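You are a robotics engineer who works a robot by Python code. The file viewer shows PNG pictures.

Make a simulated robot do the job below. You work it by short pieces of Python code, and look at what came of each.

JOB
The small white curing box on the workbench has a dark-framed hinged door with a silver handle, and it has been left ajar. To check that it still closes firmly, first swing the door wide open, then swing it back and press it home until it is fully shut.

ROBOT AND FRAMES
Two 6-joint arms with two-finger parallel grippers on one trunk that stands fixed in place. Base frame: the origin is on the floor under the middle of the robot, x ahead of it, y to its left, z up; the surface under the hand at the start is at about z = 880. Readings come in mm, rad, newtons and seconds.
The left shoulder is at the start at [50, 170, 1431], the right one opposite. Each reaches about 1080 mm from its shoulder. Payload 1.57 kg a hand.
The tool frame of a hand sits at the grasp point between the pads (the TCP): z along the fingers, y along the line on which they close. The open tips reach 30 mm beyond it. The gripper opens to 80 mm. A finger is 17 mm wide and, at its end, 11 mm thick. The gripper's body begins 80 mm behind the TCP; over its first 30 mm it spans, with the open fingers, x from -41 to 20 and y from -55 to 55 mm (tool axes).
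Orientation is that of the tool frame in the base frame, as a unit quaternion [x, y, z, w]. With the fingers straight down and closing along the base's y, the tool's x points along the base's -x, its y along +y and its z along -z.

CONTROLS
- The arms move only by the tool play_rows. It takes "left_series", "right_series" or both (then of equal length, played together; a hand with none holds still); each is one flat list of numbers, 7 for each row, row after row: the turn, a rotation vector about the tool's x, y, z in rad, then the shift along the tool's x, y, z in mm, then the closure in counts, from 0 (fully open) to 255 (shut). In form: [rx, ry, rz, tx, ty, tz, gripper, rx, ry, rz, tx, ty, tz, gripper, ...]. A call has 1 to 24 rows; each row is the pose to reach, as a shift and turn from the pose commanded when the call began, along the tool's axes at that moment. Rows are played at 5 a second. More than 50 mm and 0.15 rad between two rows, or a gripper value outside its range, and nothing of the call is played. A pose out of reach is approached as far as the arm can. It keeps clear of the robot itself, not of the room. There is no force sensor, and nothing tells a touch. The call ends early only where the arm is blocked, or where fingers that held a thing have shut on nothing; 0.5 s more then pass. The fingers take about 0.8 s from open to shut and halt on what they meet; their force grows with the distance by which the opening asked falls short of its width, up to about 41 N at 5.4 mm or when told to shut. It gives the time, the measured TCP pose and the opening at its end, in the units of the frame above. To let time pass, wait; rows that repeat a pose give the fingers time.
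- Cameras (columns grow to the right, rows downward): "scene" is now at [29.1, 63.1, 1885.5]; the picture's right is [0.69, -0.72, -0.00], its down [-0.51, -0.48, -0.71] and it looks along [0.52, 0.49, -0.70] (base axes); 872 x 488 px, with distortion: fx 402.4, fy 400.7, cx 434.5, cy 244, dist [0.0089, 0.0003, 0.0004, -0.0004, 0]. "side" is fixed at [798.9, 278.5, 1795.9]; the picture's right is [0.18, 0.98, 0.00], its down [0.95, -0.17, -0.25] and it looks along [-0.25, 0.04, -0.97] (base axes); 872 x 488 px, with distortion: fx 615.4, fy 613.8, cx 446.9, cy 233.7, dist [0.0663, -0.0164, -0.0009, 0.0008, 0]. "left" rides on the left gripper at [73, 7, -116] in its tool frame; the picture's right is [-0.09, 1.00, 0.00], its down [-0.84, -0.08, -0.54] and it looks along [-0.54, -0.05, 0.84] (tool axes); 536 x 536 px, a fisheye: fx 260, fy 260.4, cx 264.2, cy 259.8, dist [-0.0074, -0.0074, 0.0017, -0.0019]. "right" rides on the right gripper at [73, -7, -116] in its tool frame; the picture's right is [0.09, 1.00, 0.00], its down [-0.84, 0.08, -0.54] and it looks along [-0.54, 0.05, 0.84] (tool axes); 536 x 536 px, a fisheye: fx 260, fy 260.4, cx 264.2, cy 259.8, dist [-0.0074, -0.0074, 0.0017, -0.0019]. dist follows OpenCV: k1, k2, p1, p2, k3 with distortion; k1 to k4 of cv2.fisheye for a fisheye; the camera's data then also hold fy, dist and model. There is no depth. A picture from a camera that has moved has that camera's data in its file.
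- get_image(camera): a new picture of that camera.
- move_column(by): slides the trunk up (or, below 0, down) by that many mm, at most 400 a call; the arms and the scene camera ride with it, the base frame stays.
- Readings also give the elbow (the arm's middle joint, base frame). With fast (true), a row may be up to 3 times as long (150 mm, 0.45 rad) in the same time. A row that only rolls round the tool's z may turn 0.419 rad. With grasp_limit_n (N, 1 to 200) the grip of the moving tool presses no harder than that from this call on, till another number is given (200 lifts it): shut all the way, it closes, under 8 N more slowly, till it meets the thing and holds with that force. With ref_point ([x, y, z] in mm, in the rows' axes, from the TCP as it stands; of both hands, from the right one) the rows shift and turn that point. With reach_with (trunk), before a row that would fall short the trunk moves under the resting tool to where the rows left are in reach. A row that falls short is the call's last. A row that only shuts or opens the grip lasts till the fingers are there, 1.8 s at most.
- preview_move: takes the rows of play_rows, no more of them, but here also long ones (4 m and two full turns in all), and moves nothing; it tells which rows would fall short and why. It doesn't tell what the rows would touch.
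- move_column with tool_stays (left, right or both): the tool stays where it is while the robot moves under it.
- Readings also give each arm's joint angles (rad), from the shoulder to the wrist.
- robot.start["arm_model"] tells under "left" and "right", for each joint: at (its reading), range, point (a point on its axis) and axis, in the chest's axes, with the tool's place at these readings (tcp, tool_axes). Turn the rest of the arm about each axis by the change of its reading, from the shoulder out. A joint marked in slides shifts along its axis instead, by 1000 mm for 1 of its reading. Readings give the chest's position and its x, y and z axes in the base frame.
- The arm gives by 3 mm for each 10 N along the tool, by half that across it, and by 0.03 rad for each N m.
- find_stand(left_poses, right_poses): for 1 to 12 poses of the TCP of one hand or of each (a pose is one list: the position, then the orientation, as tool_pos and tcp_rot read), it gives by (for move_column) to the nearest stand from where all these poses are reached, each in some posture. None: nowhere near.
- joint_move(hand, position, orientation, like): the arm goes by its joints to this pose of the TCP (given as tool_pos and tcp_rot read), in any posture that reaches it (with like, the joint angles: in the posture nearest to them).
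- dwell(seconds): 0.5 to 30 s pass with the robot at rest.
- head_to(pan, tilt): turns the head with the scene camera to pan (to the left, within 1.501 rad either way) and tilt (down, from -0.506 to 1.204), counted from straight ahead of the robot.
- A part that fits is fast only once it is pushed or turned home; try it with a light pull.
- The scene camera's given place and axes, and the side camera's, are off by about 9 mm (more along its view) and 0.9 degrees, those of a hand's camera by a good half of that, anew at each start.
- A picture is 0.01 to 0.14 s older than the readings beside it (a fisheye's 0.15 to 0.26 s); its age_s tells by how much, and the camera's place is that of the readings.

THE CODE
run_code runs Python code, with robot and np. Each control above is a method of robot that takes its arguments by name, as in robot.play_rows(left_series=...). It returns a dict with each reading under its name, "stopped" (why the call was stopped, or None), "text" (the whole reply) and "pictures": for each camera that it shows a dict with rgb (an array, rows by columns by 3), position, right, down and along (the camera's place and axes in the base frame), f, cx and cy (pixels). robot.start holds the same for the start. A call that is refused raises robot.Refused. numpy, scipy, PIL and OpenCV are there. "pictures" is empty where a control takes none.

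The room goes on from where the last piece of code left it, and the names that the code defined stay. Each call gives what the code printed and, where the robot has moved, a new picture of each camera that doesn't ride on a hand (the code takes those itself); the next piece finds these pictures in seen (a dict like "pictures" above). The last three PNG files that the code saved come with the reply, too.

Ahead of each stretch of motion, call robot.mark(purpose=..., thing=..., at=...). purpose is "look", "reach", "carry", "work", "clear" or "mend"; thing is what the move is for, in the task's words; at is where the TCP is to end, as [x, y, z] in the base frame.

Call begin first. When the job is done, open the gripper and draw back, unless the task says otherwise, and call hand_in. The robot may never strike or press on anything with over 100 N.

Request:
begin()

```text
The code runs in /workdir/runs/start0.
time: 0.0
left_tool_pos: [794.3, 169.8, 1209.5]
left_tcp_rot: [0.0, 1.0, 0.0, -0.001]
left_grip_width: 80.0
left_joint angles: [0.0, 0.0, 0.147, 0.194, 0.0, -1.571, 0.0]
left_elbow: [690.8, 168.0, 1433.9]
right_tool_pos: [783.2, 27.8, 1208.9]
right_tcp_rot: [-0.001, 1.0, -0.001, -0.001]
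right_grip_width: 80.0
right_joint angles: [-0.264, 0.0, 0.15, 0.206, 0.0, -1.571, 0.264]
right_elbow: [681.0, 1.6, 1430.8]
trunk travel left (down, up): [-936.0, 34.0]
chest position: [3.0, 1.2, 1430.0]
chest axes: [[1.0, 0.0, -0.0017], [0.0, 1.0, -0.0003], [0.0017, 0.0003, 1.0]]
head pan, tilt: [0.761, 0.777]
at 0 s; pictures: scene, side
```

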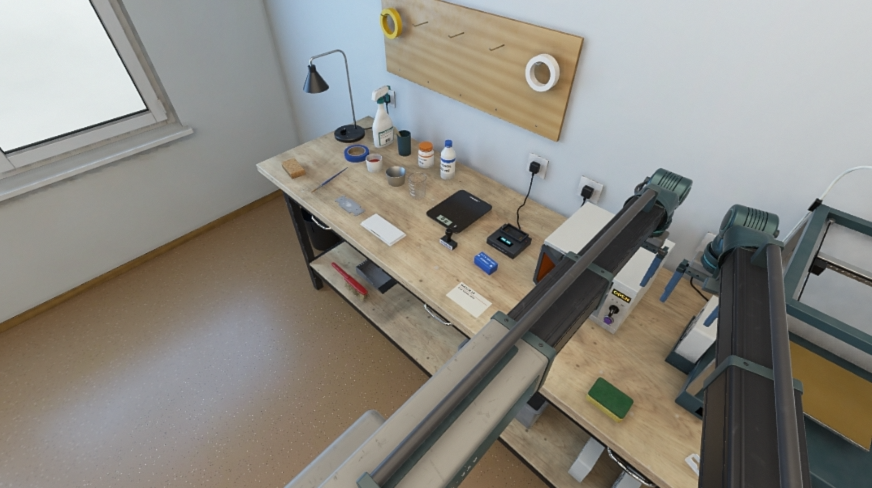

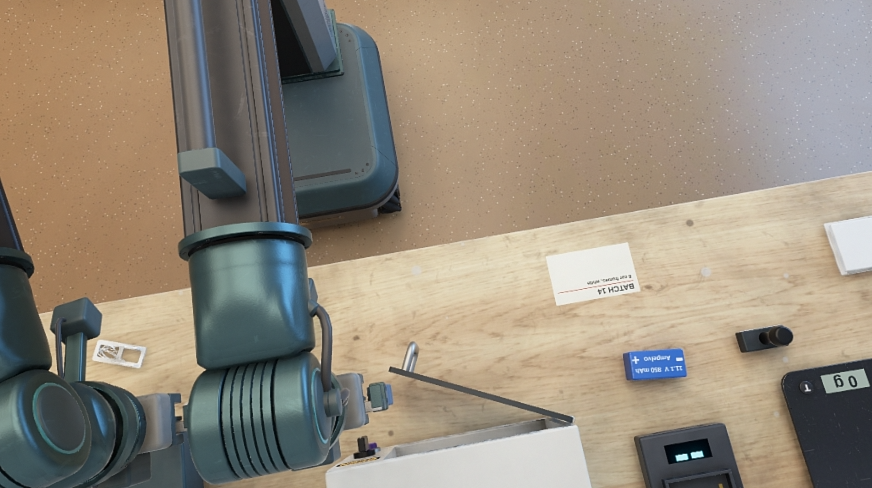

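```python
from PIL import Image
import json
print(robot.start.keys())
print(robot.start['arm_model'])
P={}
for c in ['scene','side','left','right']:
    r=robot.get_image(camera=c)
    p=r['pictures'][c]; P[c]=p
    print(c,{k:v for k,v in p.items() if k!='rgb'})
Image.fromarray(P['left']['rgb']).resize((1072,1072),Image.LANCZOS).save('l.png')
Image.fromarray(P['right']['rgb']).resize((1072,1072),Image.LANCZOS).save('r.png')
Image.fromarray(P['side']['rgb']).crop((300,300,640,488)).resize((1360,752),Image.LANCZOS).save('s.png')
```

```text
dict_keys(['stopped', 'text', 'time', 'left_tool_pos', 'left_tcp_rot', 'left_grip_width', 'left_joint angles', 'left_elbow', 'right_tool_pos', 'right_tcp_rot', 'right_grip_width', 'right_joint angles', 'right_elbow', 'trunk travel left (down, up)', 'chest position', 'chest axes', 'head pan, tilt', 'pictures', 'arm_model'])
{'left': {'at': [0.0, 0.00017, 0.14713, 0.19443, 0.0, -1.5701, 0.00017], 'range': [[-1.8675, 1.8675], [0.0, 0.0], [0.0, 0.24435], [0.0, 0.24435], [-2.86234, 2.86234], [-2.00713, 2.00713], [-3.00197, 3.00197]], 'point': [[47.7, 169.6, -109.1], [47.5, 169.6, 0.9], [474.6, 169.6, 1.6], [689.0, 169.6, 2.0], [689.0, 169.6, 2.0], [789.0, 169.6, 2.2], [789.2, 169.6, -62.8]], 'axis': [[-0.0017, -0.0003, 1.0], [0.0, 0.0, 0.0], [1.0, 0.0, 0.0018], [1.0, 0.0, 0.0018], [-1.0, 0.0, -0.0018], [0.0, -1.0, -0.0004], [-0.0025, -0.0004, 1.0]], 'slides': [False, False, True, True, False, False, False], 'tcp': [789.6, 169.6, -217.8], 'tool_axes': [[-1.0, -0.0001, -0.0025], [-0.0001, 1.0, 0.0004], [0.0025, 0.0004, -1.0]]}, 'right': {'at': [-0.26424, 0.00017, 0.15045, 0.20595, -0.00017, -1.5701, 0.26424], 'range': [[-1.8675, 1.8675], [0.0, 0.0], [0.0, 0.24435], [0.0, 0.24435], [-2.86234, 2.86234], [-2.00713, 2.00713], [-3.00197, 3.00197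]], 'point': [[47.7, -170.4, -109.2], [47.5, -170.4, 0.8], [463.0, -58.0, 1.5], [681.1, 1.0, 1.9], [681.1, 1.0, 1.9], [777.6, 27.1, 2.1], [777.8, 27.1, -62.9]], 'axis': [[0.0017, 0.0003, -1.0], [0.0, 0.0, 0.0], [0.9653, 0.2611, 0.0018], [0.9653, 0.2611, 0.0018], [0.9653, 0.2611, 0.0018], [0.2611, -0.9653, 0.0004], [0.0025, 0.0002, -1.0]], 'slides': [False, False, True, True, False, False, False], 'tcp': [778.1, 27.1, -217.9], 'tool_axes': [[-1.0, 0.0, -0.0025], [0.0, 1.0, 0.0002], [0.0025, 0.0002, -1.0]]}}
scene {'position': array([  29.1,   63.1, 1885.5]), 'right': array([ 0.6893, -0.7244, -0.001 ]), 'down': array([-0.5094, -0.4837, -0.7117]), 'along': array([ 0.5151,  0.4911, -0.7025]), 'f': 402.4, 'cx': 434.5, 'cy': 244.0, 'fy': 400.7, 'dist': array([ 0.0089,  0.0003,  0.0004, -0.0004,  0.    ]), 'model': 'radial', 'age_s': 0.038}
side {'position': array([ 798.9,  278.5, 1795.9]), 'right': array([0.1757, 0.9844, 0.    ]), 'down': array([ 0.953 , -0.1701, -0.2506]), 'along': array([-0.2467,  0.044 , -0.9681]), 'f': 615.4, 'cx': 446.9, 'cy': 233.7, 'fy': 613.8, 'dist': array([ 0.0663, -0.0164, -0.0009,  0.0008,  0.    ]), 'model': 'radial', 'age_s': 0.09}
left {'position': array([ 720.5,  177.1, 1323.1]), 'right': array([ 9.110e-02,  9.959e-01, -2.000e-04]), 'down': array([ 0.8372, -0.0765,  0.5415]), 'along': array([ 0.5392, -0.0495, -0.8407]), 'f': 260.0, 'cx': 264.2, 'cy': 259.8, 'fy': 260.4, 'dist': array([-0.0074, -0.0074,  0.0017, -0.0019]), 'model': 'fisheye', 'age_s': 0.167}
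right {'position': array([ 708.6,   21.6, 1324.8]), 'right': array([-9.320e-02,  9.956e-01,  6.000e-04]), 'down': array([0.8376, 0.0781, 0.5407]), 'along': array([ 0.5383,  0.0509, -0.8413]), 'f': 260.0, 'cx': 264.2, 'cy': 259.8, 'fy': 260.4, 'dist': array([-0.0074, -0.0074,  0.0017, -0.0019]), 'model': 'fisheye', 'age_s': 0.164}
at 0 s; pictures: l.png, r.png, s.png
```

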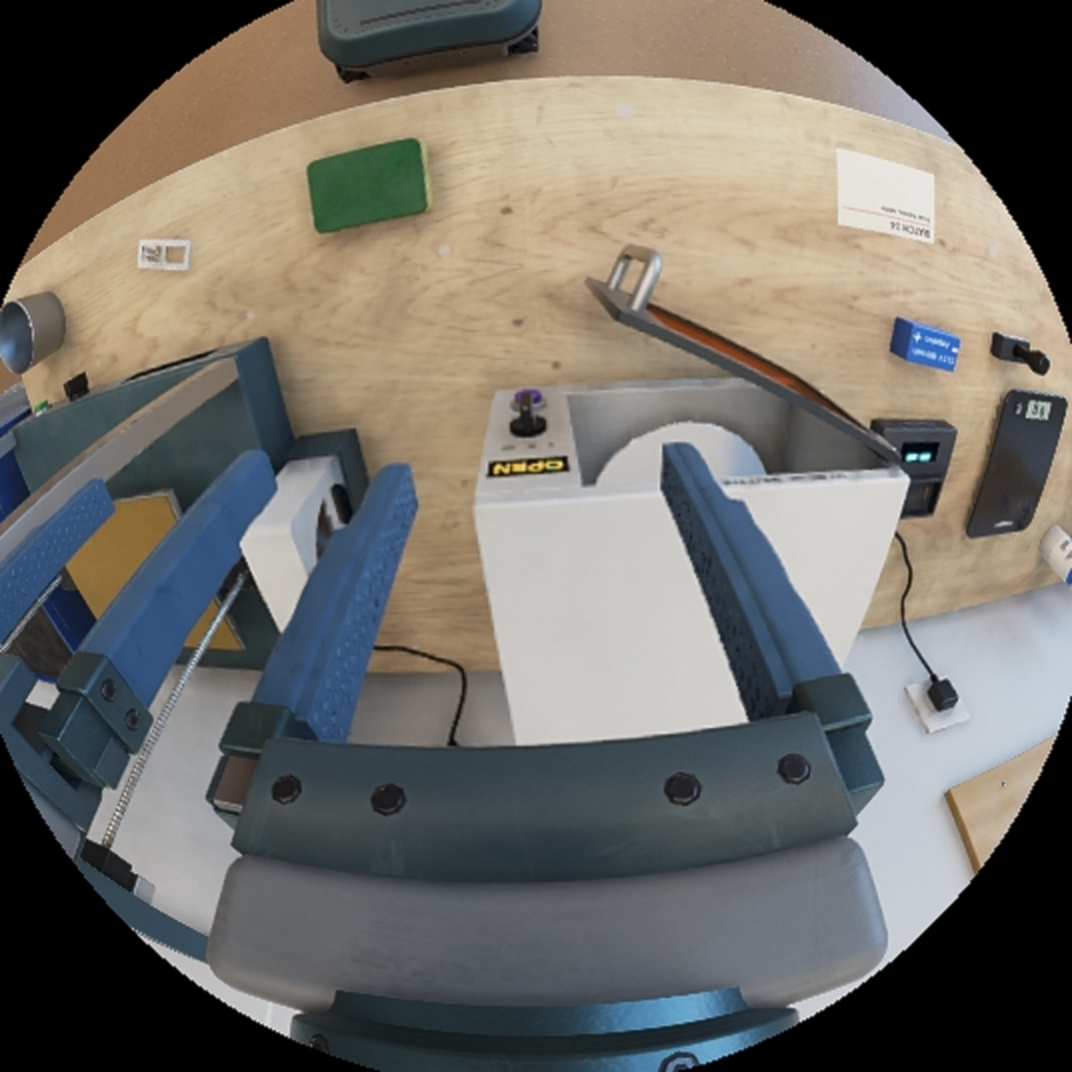

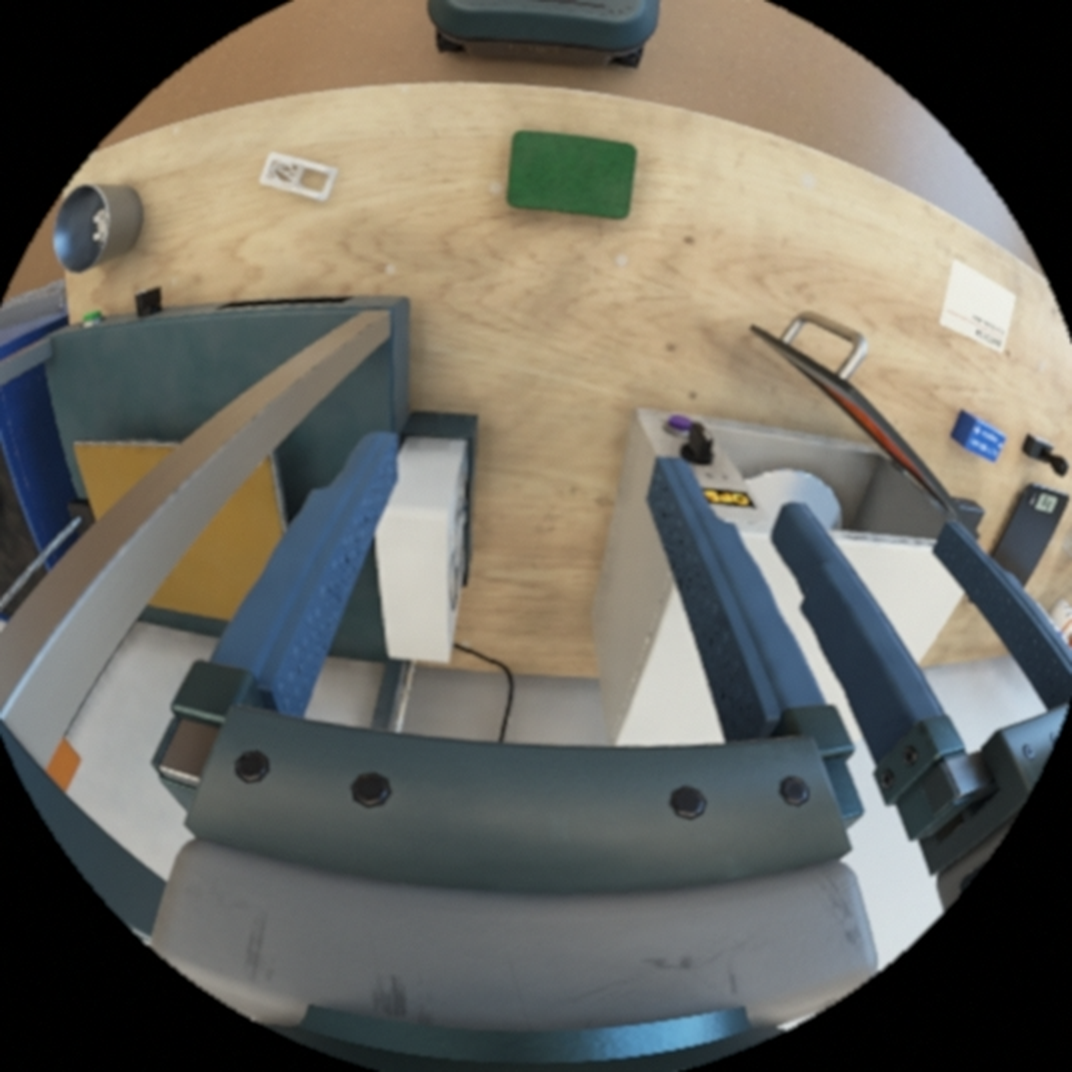

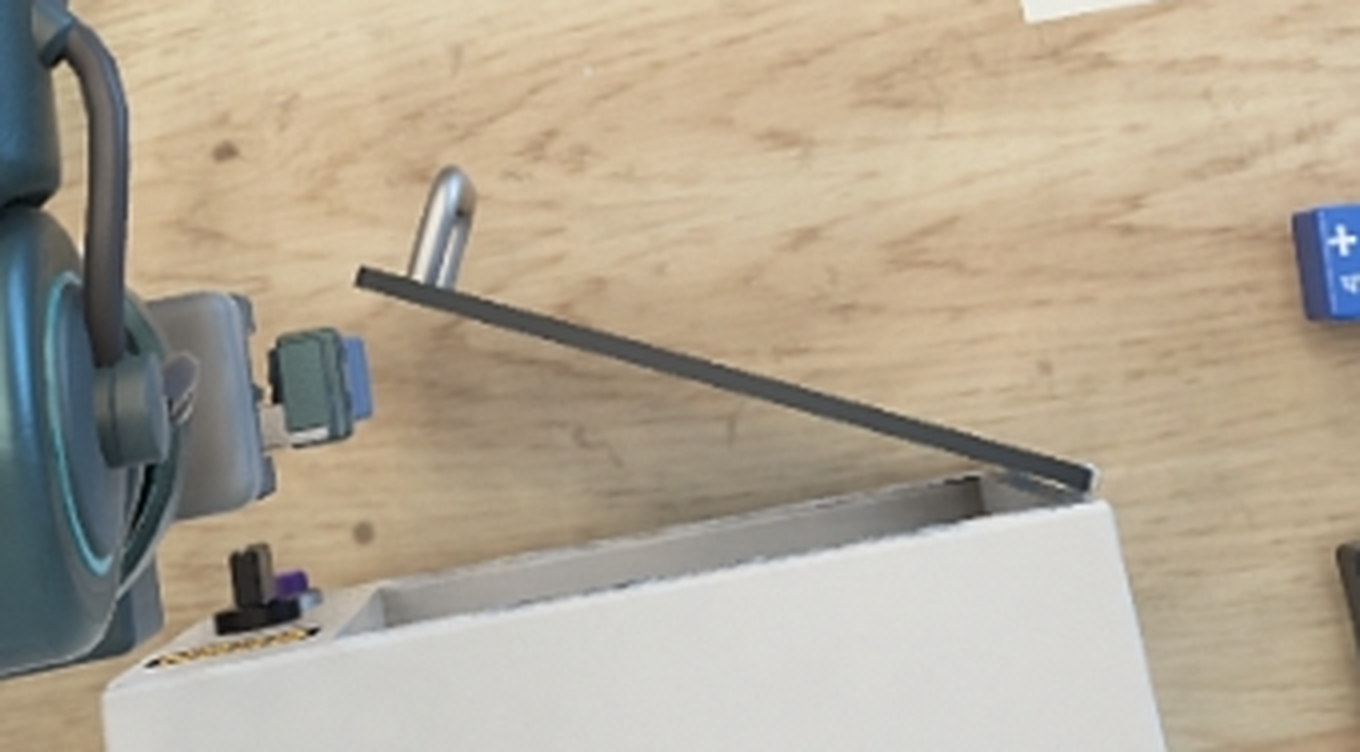

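```python
import cv2
from scipy.spatial.transform import Rotation as Rot
def Kof(p): return np.array([[p['f'],0,p['cx']],[0,p.get('fy',p['f']),p['cy']],[0,0,1.]])
def ray(p,u,v):
    pt=np.array([[[u,v]]],float)
    if p['model']=='fisheye':
        n=cv2.fisheye.undistortPoints(pt,Kof(p),np.array(p['dist'],float))[0,0]
    else:
        n=cv2.undistortPoints(pt,Kof(p),np.array(p['dist'],float))[0,0]
    d=n[0]*p['right']+n[1]*p['down']+p['along']
    return np.array(p['position'],float),d/np.linalg.norm(d)
def proj(p,X):
    X=np.atleast_2d(np.array(X,float))-p['position']
    c=np.stack([X@p['right'],X@p['down'],X@p['along']],1)
    if p['model']=='fisheye':
        r=np.hypot(c[:,0],c[:,1]); th=np.arctan2(r,c[:,2]); k=p['dist']
        td=th*(1+k[0]*th**2+k[1]*th**4+k[2]*th**6+k[3]*th**8)
        return np.stack([p['cx']+p['f']*td*c[:,0]/r,p['cy']+p['fy']*td*c[:,1]/r],1)
    return cv2.projectPoints(c,np.zeros(3),np.zeros(3),Kof(p),np.array(p['dist'],float))[0][:,0]
def tri(obs):
    A=np.zeros((3,3));b=np.zeros(3);R=[]
    for p,u,v in obs:
        o,d=ray(p,u,v);M=np.eye(3)-np.outer(d,d);A+=M;b+=M@o;R.append((o,M))
    X=np.linalg.solve(A,b)
    return X.round(1),[round(float(np.linalg.norm(M@(X-o))),1) for o,M in R]
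def onz(p,u,v,z):
    o,d=ray(p,u,v);return (o+d*(z-o[2])/d[2]).round(1)
from PIL import ImageDraw
def crop(p,box,s,name,grid=10,pts=None):
    im=Image.fromarray(p['rgb']).crop(box).resize(((box[2]-box[0])*s,(box[3]-box[1])*s),Image.BICUBIC)
    d=ImageDraw.Draw(im)
    if grid:
        for x in range(-(-box[0]//grid)*grid,box[2],grid):
            X=(x+.5-box[0])*s; d.line([X,0,X,8],fill='red'); d.text((X+2,8),str(x),fill='red')
        for y in range(-(-box[1]//grid)*grid,box[3],grid):
            Y=(y+.5-box[1])*s; d.line([0,Y,8,Y],fill='red'); d.text((10,Y-4),str(y),fill='red')
    if pts is not None:
        for u,v in proj(p,pts):
            X=(u+.5-box[0])*s;Y=(v+.5-box[1])*s; d.ellipse([X-3,Y-3,X+3,Y+3],outline='lime')
    im.save(name)
crop(P['left'],(270,100,470,260),6,'l.png')
crop(P['right'],(340,130,510,290),6,'r.png')
crop(P['scene'],(500,180,700,350),6,'s.png')
```

```text
at 0 s; pictures: l.png, r.png, s.png
```

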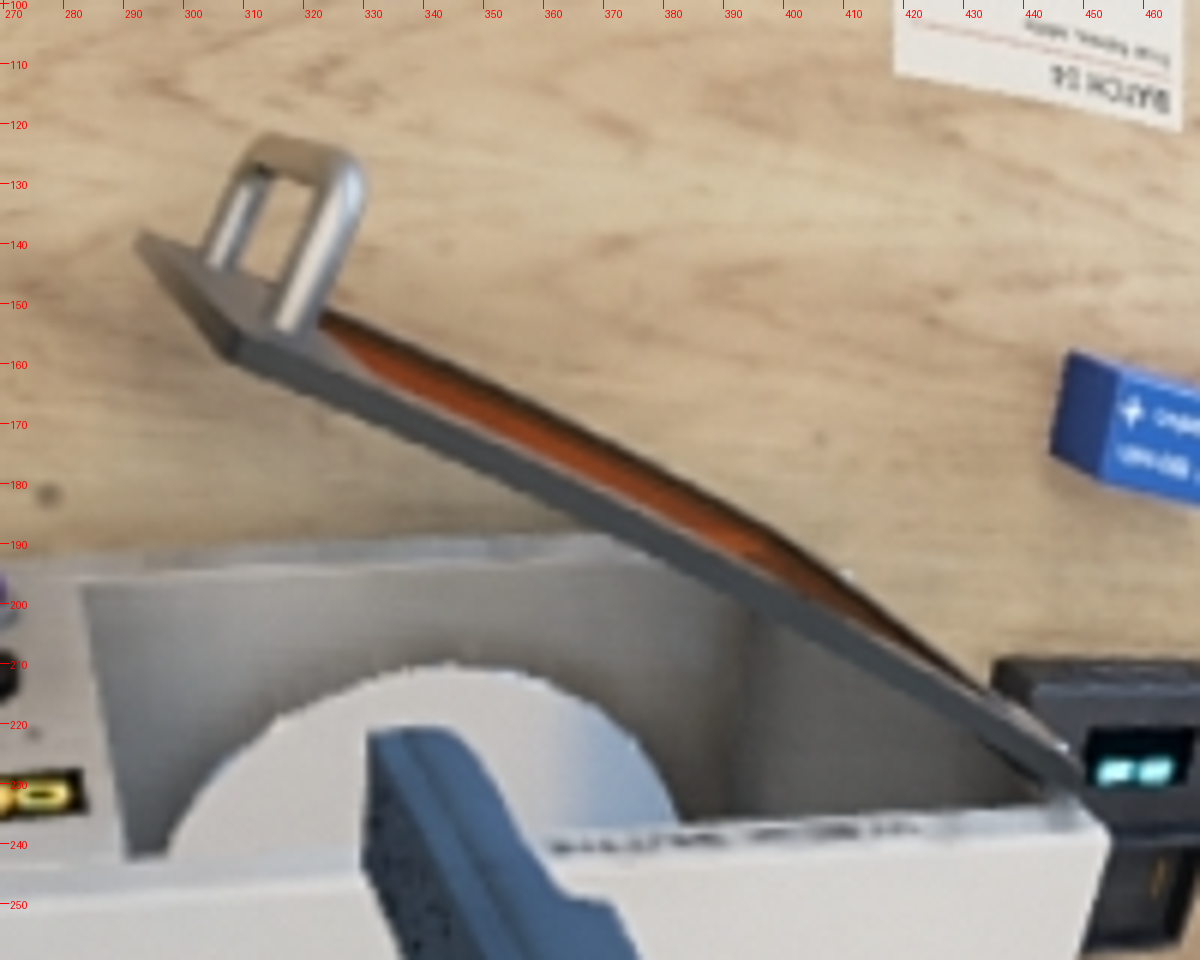

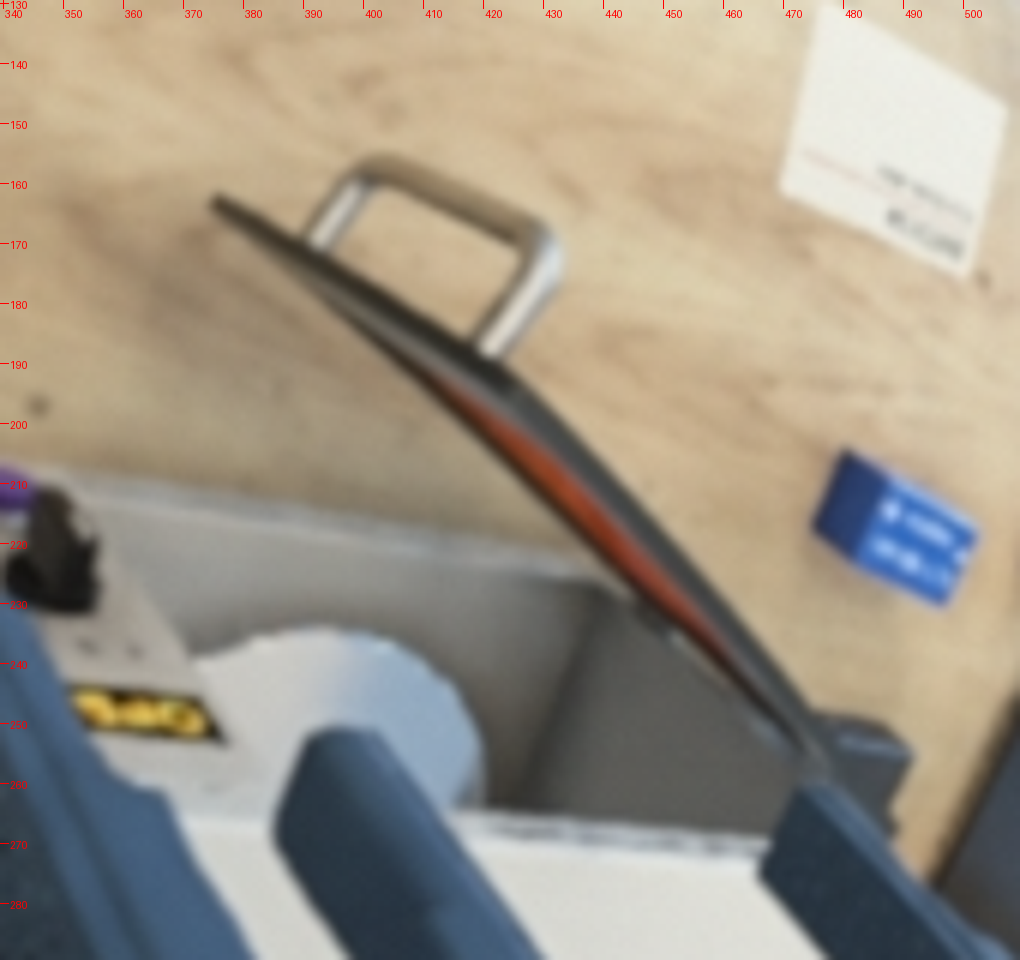

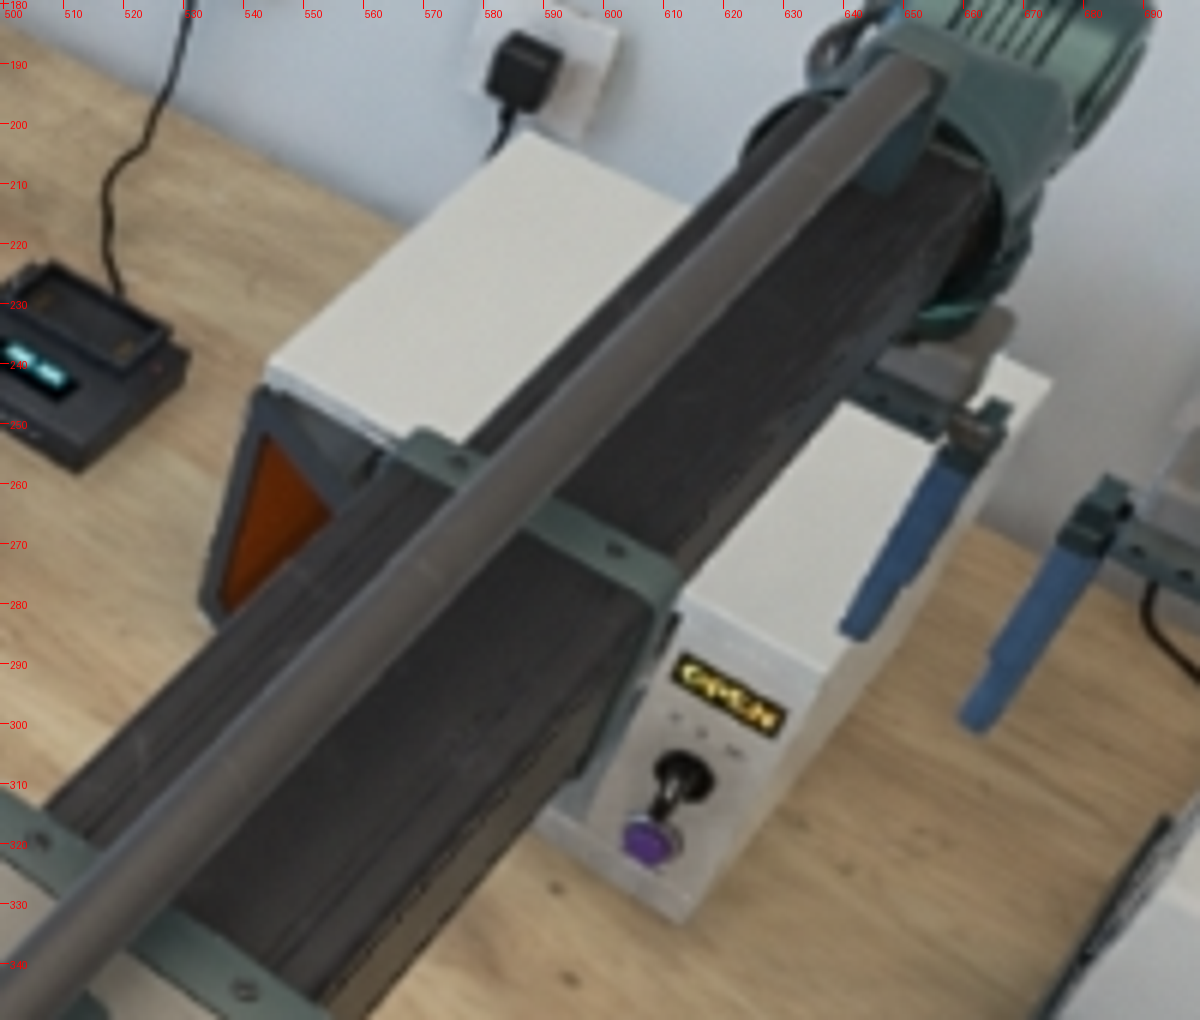

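```python
L,Rr,S,C=P['left'],P['right'],P['side'],P['scene']
F={
'door_top_free':[(L,308.5,157),(Rr,424,192.5),(S,389.6,369)],
'door_bot_free':[(L,292.7,139),(Rr,375.3,163)],
'h_top':[(L,326,129),(Rr,429.5,171),(S,413.3,346)],
'h_bot':[(L,313,125.5),(Rr,401.5,158)],
'box_TL':[(L,454,238),(S,576.5,425),(C,544,240)],
'box_TR':[(L,238,252),(S,325.5,472.5),(C,637.5,291)],
'hinge_top':[(L,448,228),(S,572.5,419.5),(C,542.5,245)],
'box_BR':[(L,248,195),(Rr,319,204),(C,613,333)],
'knot':[(L,277.3,182),(Rr,345.7,197.3),(S,390.4,432.7),(C,592.2,327.5)],
'card_a':[(L,418.5,111.5),(Rr,469.3,161),(S,556,305),],
'card_b':[(L,466.5,121),(Rr,500.5,175.5),(S,640,291),],
}
for k,o in F.items(): print(k,tri(o))
crop(S,(370,330,450,390),14,'s.png')
crop(S,(530,390,610,450),14,'s2.png')
crop(S,(500,220,872,488),3,'s3.png',grid=20)
```

```text
door_top_free (array([ 764.4,  216.7, 1066.3]), [4.7, 1.6, 3.9])
door_bot_free (array([766.7, 217.6, 904.3]), [2.0, 2.0])
h_top (array([ 740.5,  245.8, 1025.1]), [4.1, 0.5, 4.4])
h_bot (array([743.4, 244.4, 942.7]), [2.1, 2.1])
box_TL (array([ 860.7,  413.5, 1074.1]), [7.1, 3.5, 4.3])
box_TR (array([ 858.9,  134.8, 1077.7]), [5.3, 2.1, 3.6])
hinge_top (array([ 855.4,  412.9, 1057.4]), [6.3, 3.7, 3.8])
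box_BR (array([865.7, 137.1, 871.7]), [3.9, 2.5, 2.5])
knot (array([843.2, 189.6, 870.1]), [5.6, 2.4, 5.2, 3.4])
card_a (array([706.8, 460.2, 878. ]), [5.8, 1.2, 4.8])
card_b (array([706.6, 588. , 877.8]), [5.5, 2.0, 3.6])
at 0 s; pictures: s.png, s2.png, s3.png
```

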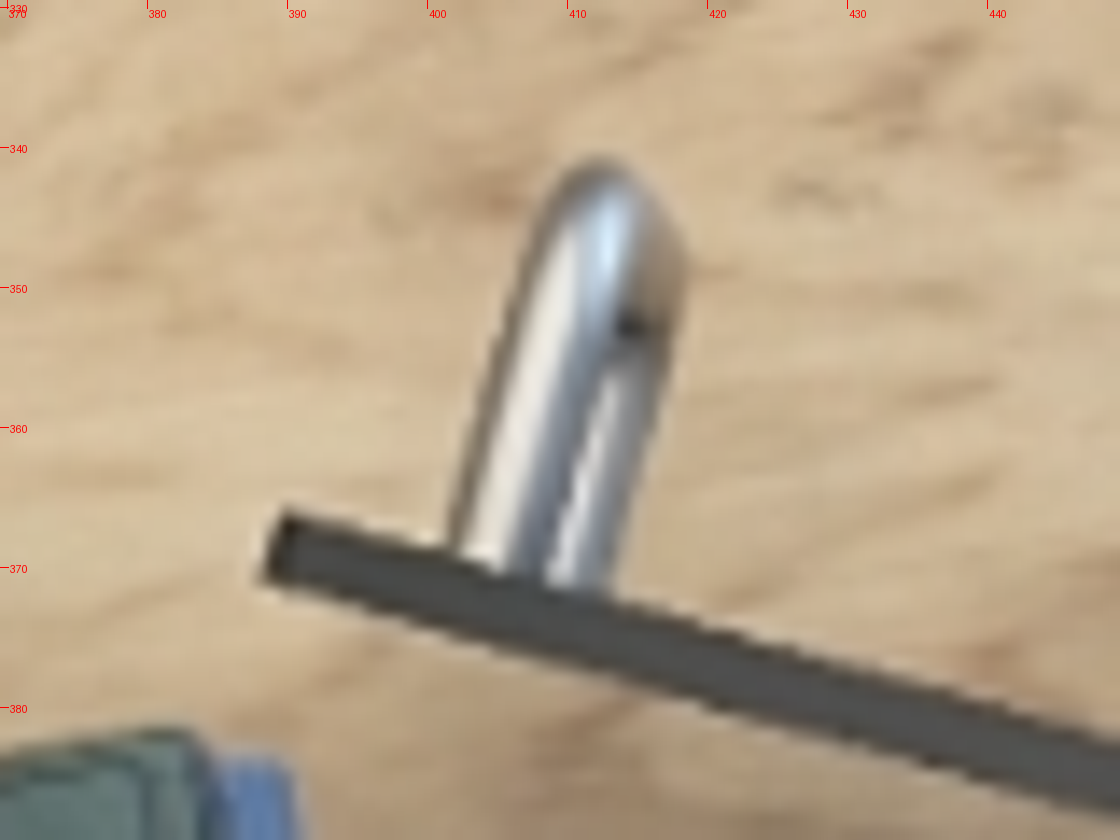

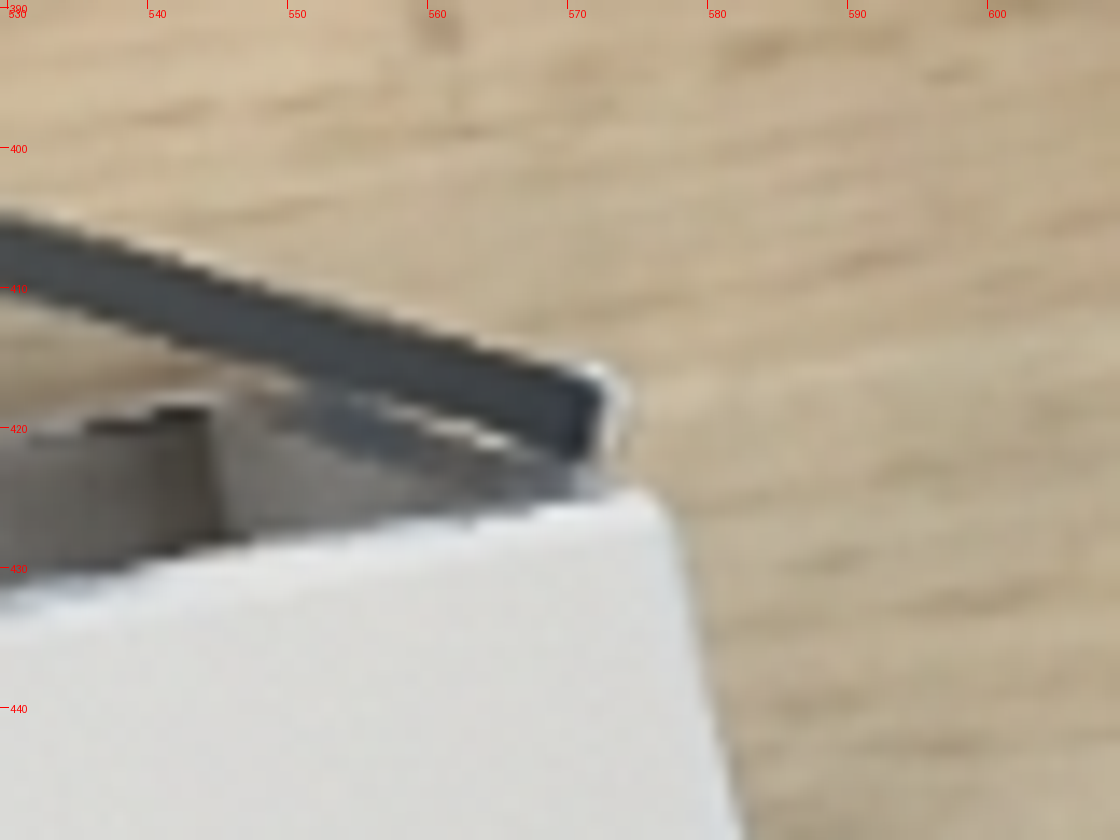

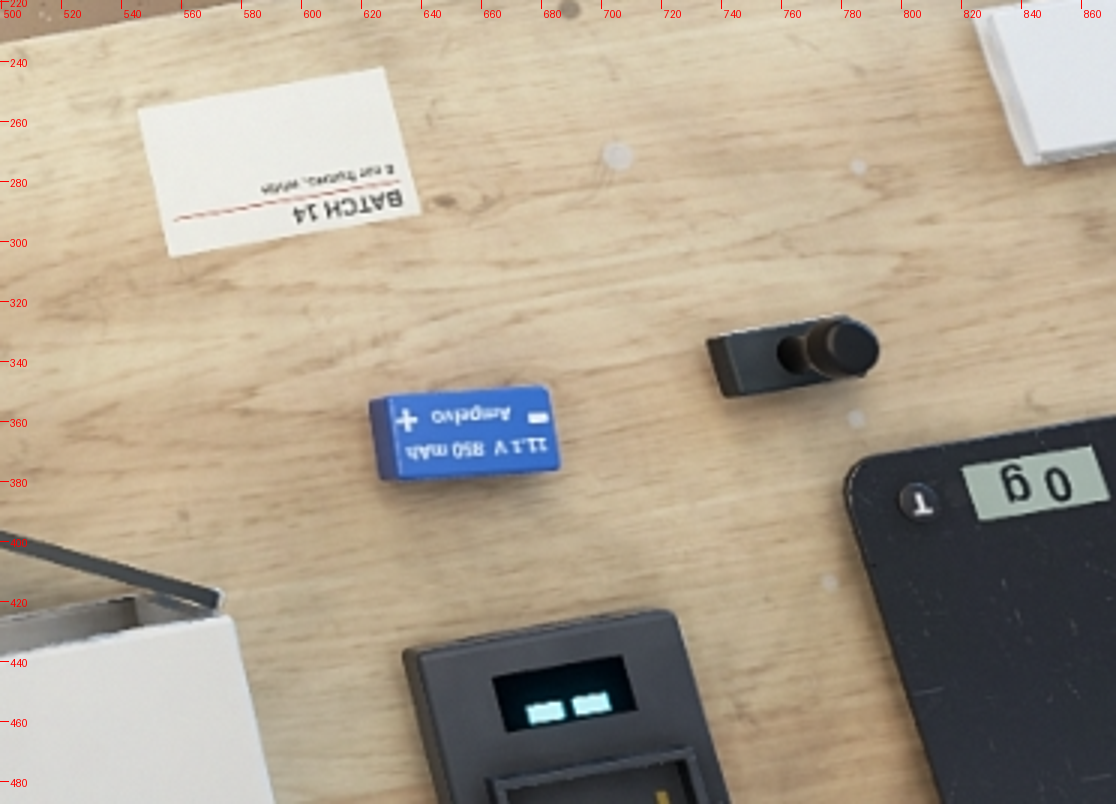

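```python
crop(L,(0,140,230,360),5,'l.png')
crop(Rr,(0,130,260,380),4,'r.png')
crop(C,(640,170,872,440),4,'s.png')
st=robot.start
def Rtool(th):
    # door angle th (rad): tool x = outward normal, z down
    x=np.array([-np.cos(th),np.sin(th),0]);z=np.array([0,0,-1.]);return np.stack([x,np.cross(z,x),z],1)
def rel(p0,R0,p,R,g):
    return list(Rot.from_matrix(R0.T@R).as_rotvec())+list(R0.T@(np.array(p,float)-p0))+[g]
p0=np.array(st['left_tool_pos']);R0=Rot.from_quat(st['left_tcp_rot']).as_matrix()
rows=rel(p0,R0,[741,245,1209.5],Rtool(np.radians(25)),100)+rel(p0,R0,[741,245,1180],Rtool(np.radians(25)),100)+rel(p0,R0,[741,245,1130],Rtool(np.radians(25)),100)+rel(p0,R0,[741,245,1012],Rtool(np.radians(25)),100)
print(robot.preview_move(left_series=[float(x) for x in rows])['text'])
q=lambda th:list(Rot.from_matrix(Rtool(np.radians(th))).as_quat())
print(robot.find_stand(left_poses=[[741,245,1012]+q(25),[657,444,1012]+q(90),[821,214,1012]+q(0)])['text'])
```

```text
left hand would fall short: row 2, 3, 4 (row 2: the arm can't take that pose from this posture; short by 30.0 mm and 0.0 rad; no clear posture reaches the last pose from here; with reach_with the robot looks for a place from which the rows are in reach)
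by: -200.0
at 0 s; pictures: scene, side, l.png, r.png, s.png
```

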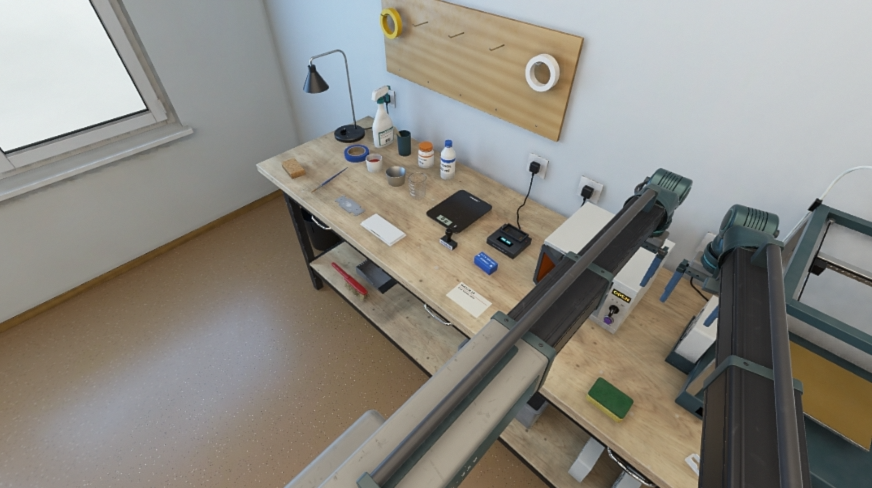

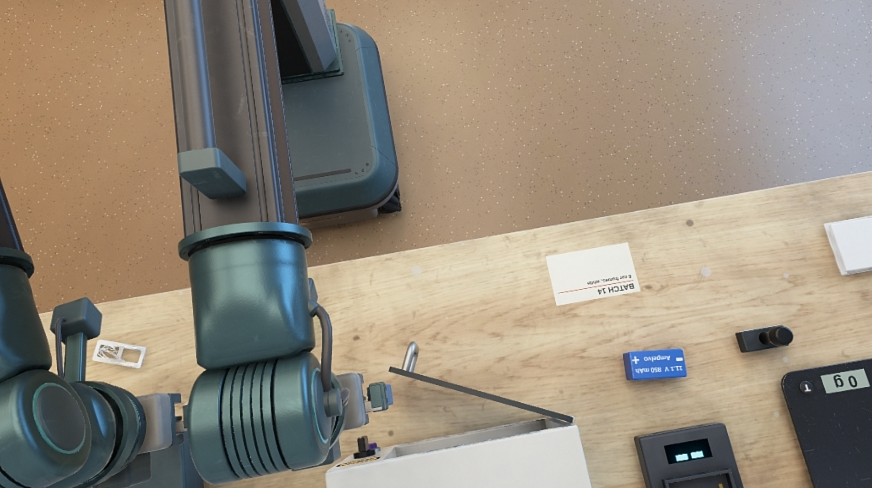

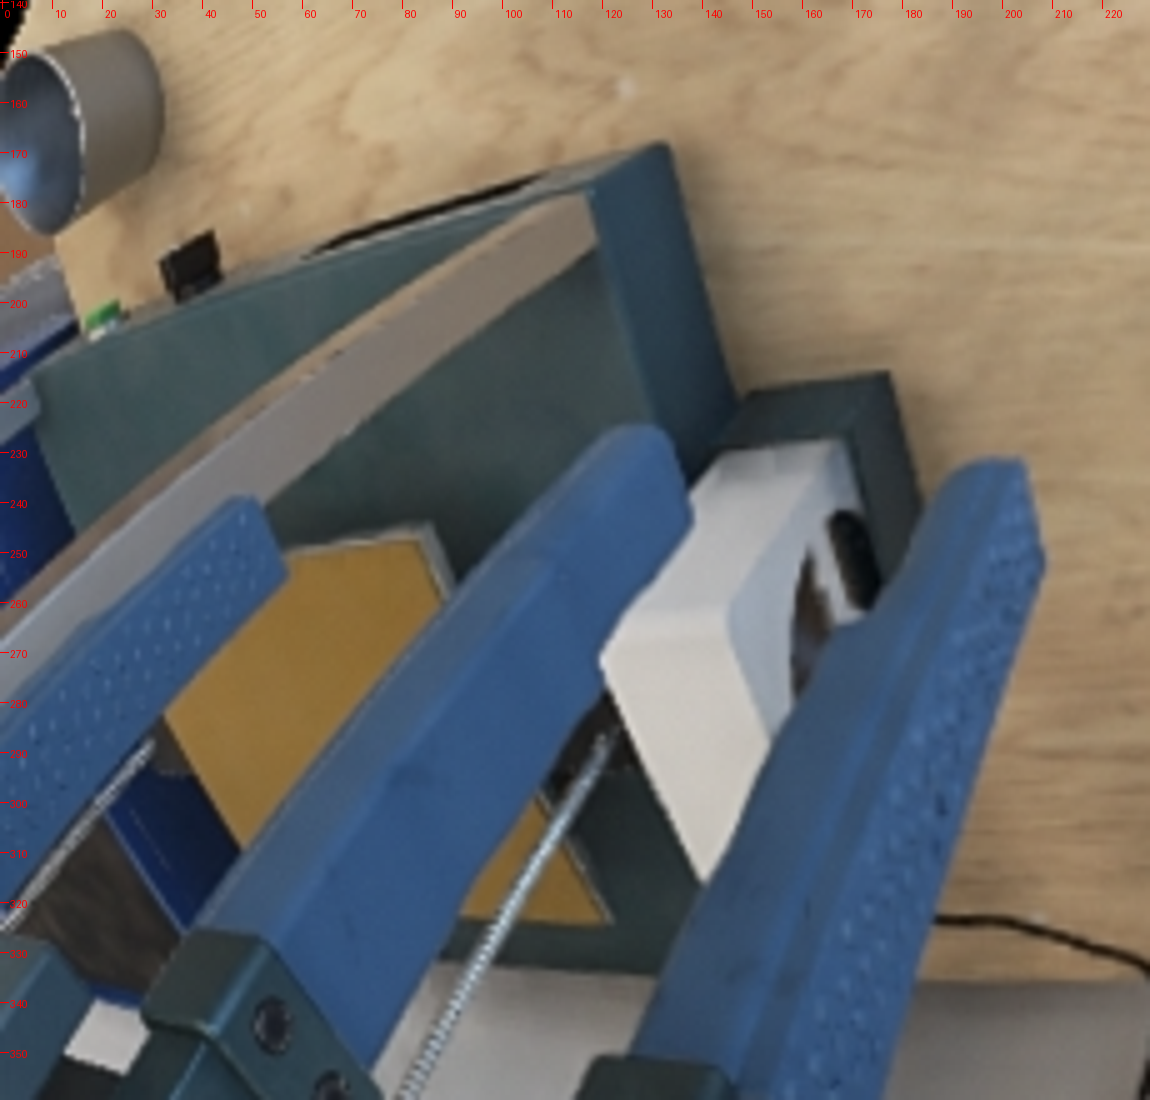

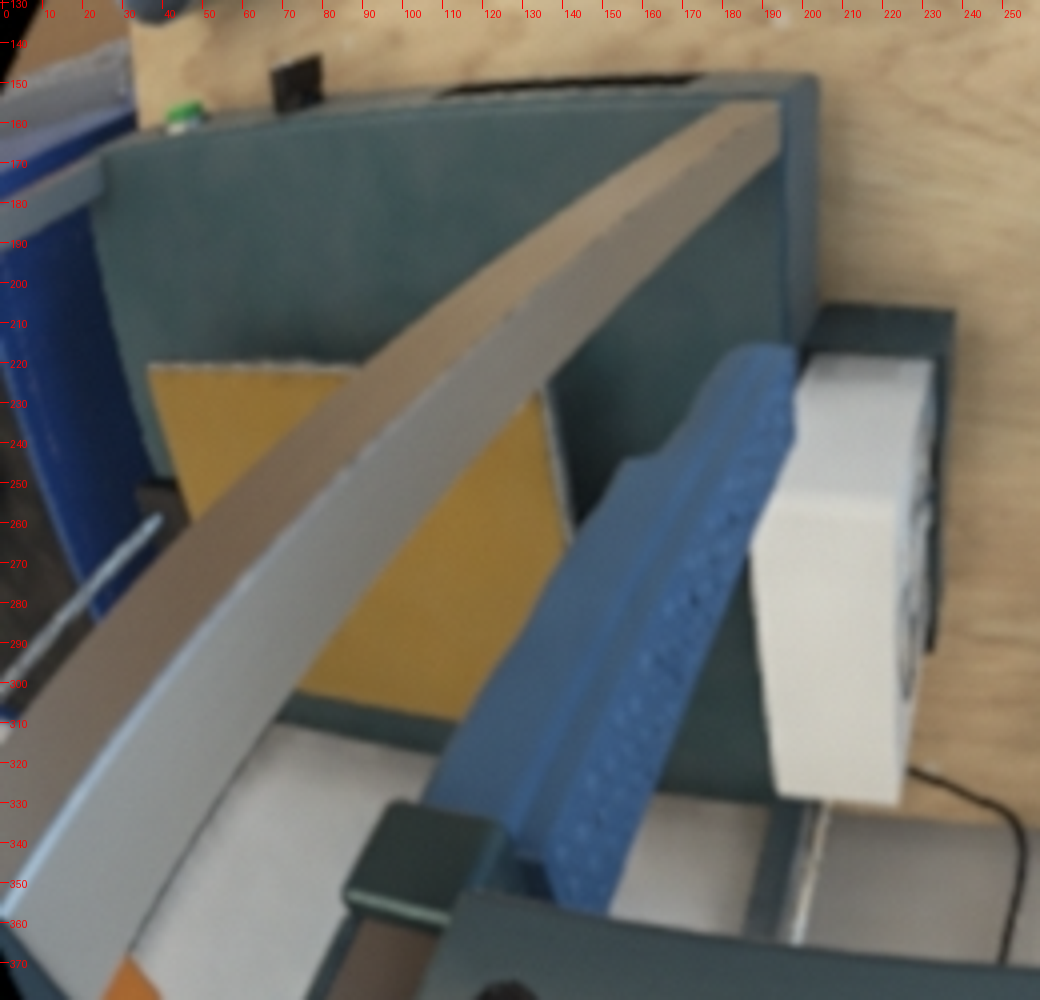

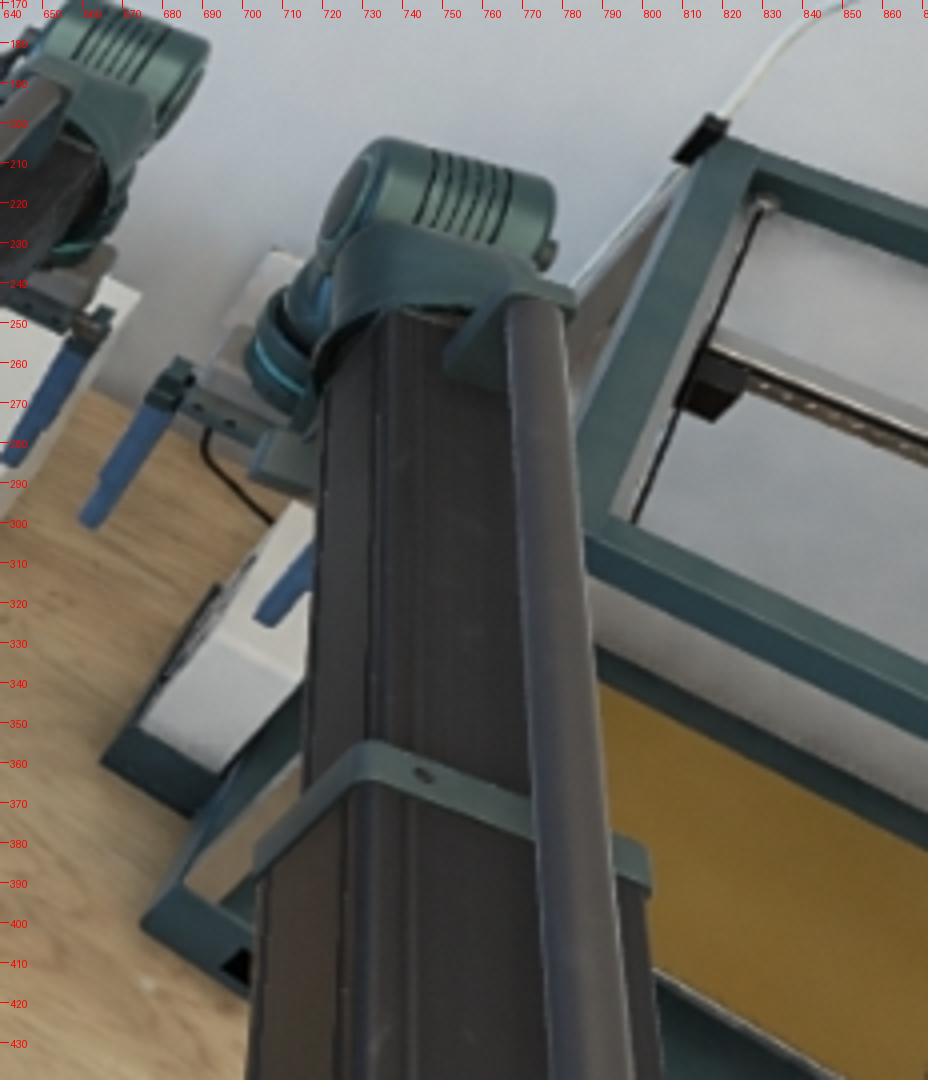

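```python
G={
'printer_base_corner':[(L,133,168),(Rr,204,148),(C,674.5,400)],
'post_base':[(L,117,178),(Rr,194,154.5),(C,685.5,390)],
'fan_base':[(L,177.5,213.5),(Rr,238,207),(C,665,360)],
'fan_top_front':[(L,145,262),(Rr,223,255),(C,693,330)],
'fan_top_back_r':[(L,140,316),(Rr,193.5,328.5)],
'spot':[(L,124.7,157),(Rr,195,134.5),(C,676.5,415.5)],
}
for k,o in G.items(): print(k,tri(o))
X,_=tri(G['post_base'])
for z in [1200,1250,1300,1350,1400]: print(z,proj(C,[X[0],X[1],z]),proj(Rr,[X[0],X[1],z]))
for z in [1430,1470]:
    print(onz(C,779,232,z),onz(C,783,245,z),onz(C,802,383,z),onz(C,720,225,z))
crop(S,(0,220,260,488),4,'s.png',grid=20)
crop(L,(160,190,400,380),5,'l.png')
crop(Rr,(140,190,400,380),4,'r.png')
```

```text
printer_base_corner (array([778.7, -71.5, 879.6]), [2.8, 3.5, 4.7])
post_base (array([780.2, -74.1, 937.7]), [3.4, 3.6, 5.2])
fan_base (array([891.4,  -9.9, 860. ]), [2.2, 1.3, 3.4])
fan_top_front (array([ 901.2,  -17.9, 1014.8]), [5.1, 2.6, 7.3])
fan_top_back_r (array([ 993.7,  -53.7, 1060.4]), [13.3, 13.3])
spot (array([755.7, -93.1, 862. ]), [3.2, 2.7, 5.5])
1200 [[746.40542694 330.41099383]] [[100.40127368 235.71121441]]
1250 [[760.78651064 315.68271231]] [[ 55.20196529 284.53663568]]
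1300 [[776.57895908 299.53174335]] [[  1.04681507 360.83396819]]
1350 [[794.00461758 281.73819253]] [[-32.28672115 452.41852768]]
1400 [[813.33524298 262.0335704 ]] [[  3.23278457 498.73127511]]
[ 775.4  -11.1 1430. ] [ 744.8  -23.3 1430. ] [ 492.6  -96.2 1430. ] [ 727.6   64.4 1430. ]
[ 709.8   -4.6 1470. ] [ 681.9  -15.7 1470. ] [ 451.9  -82.2 1470. ] [ 666.2   64.3 1470. ]
at 0 s; pictures: s.png, l.png, r.png
```

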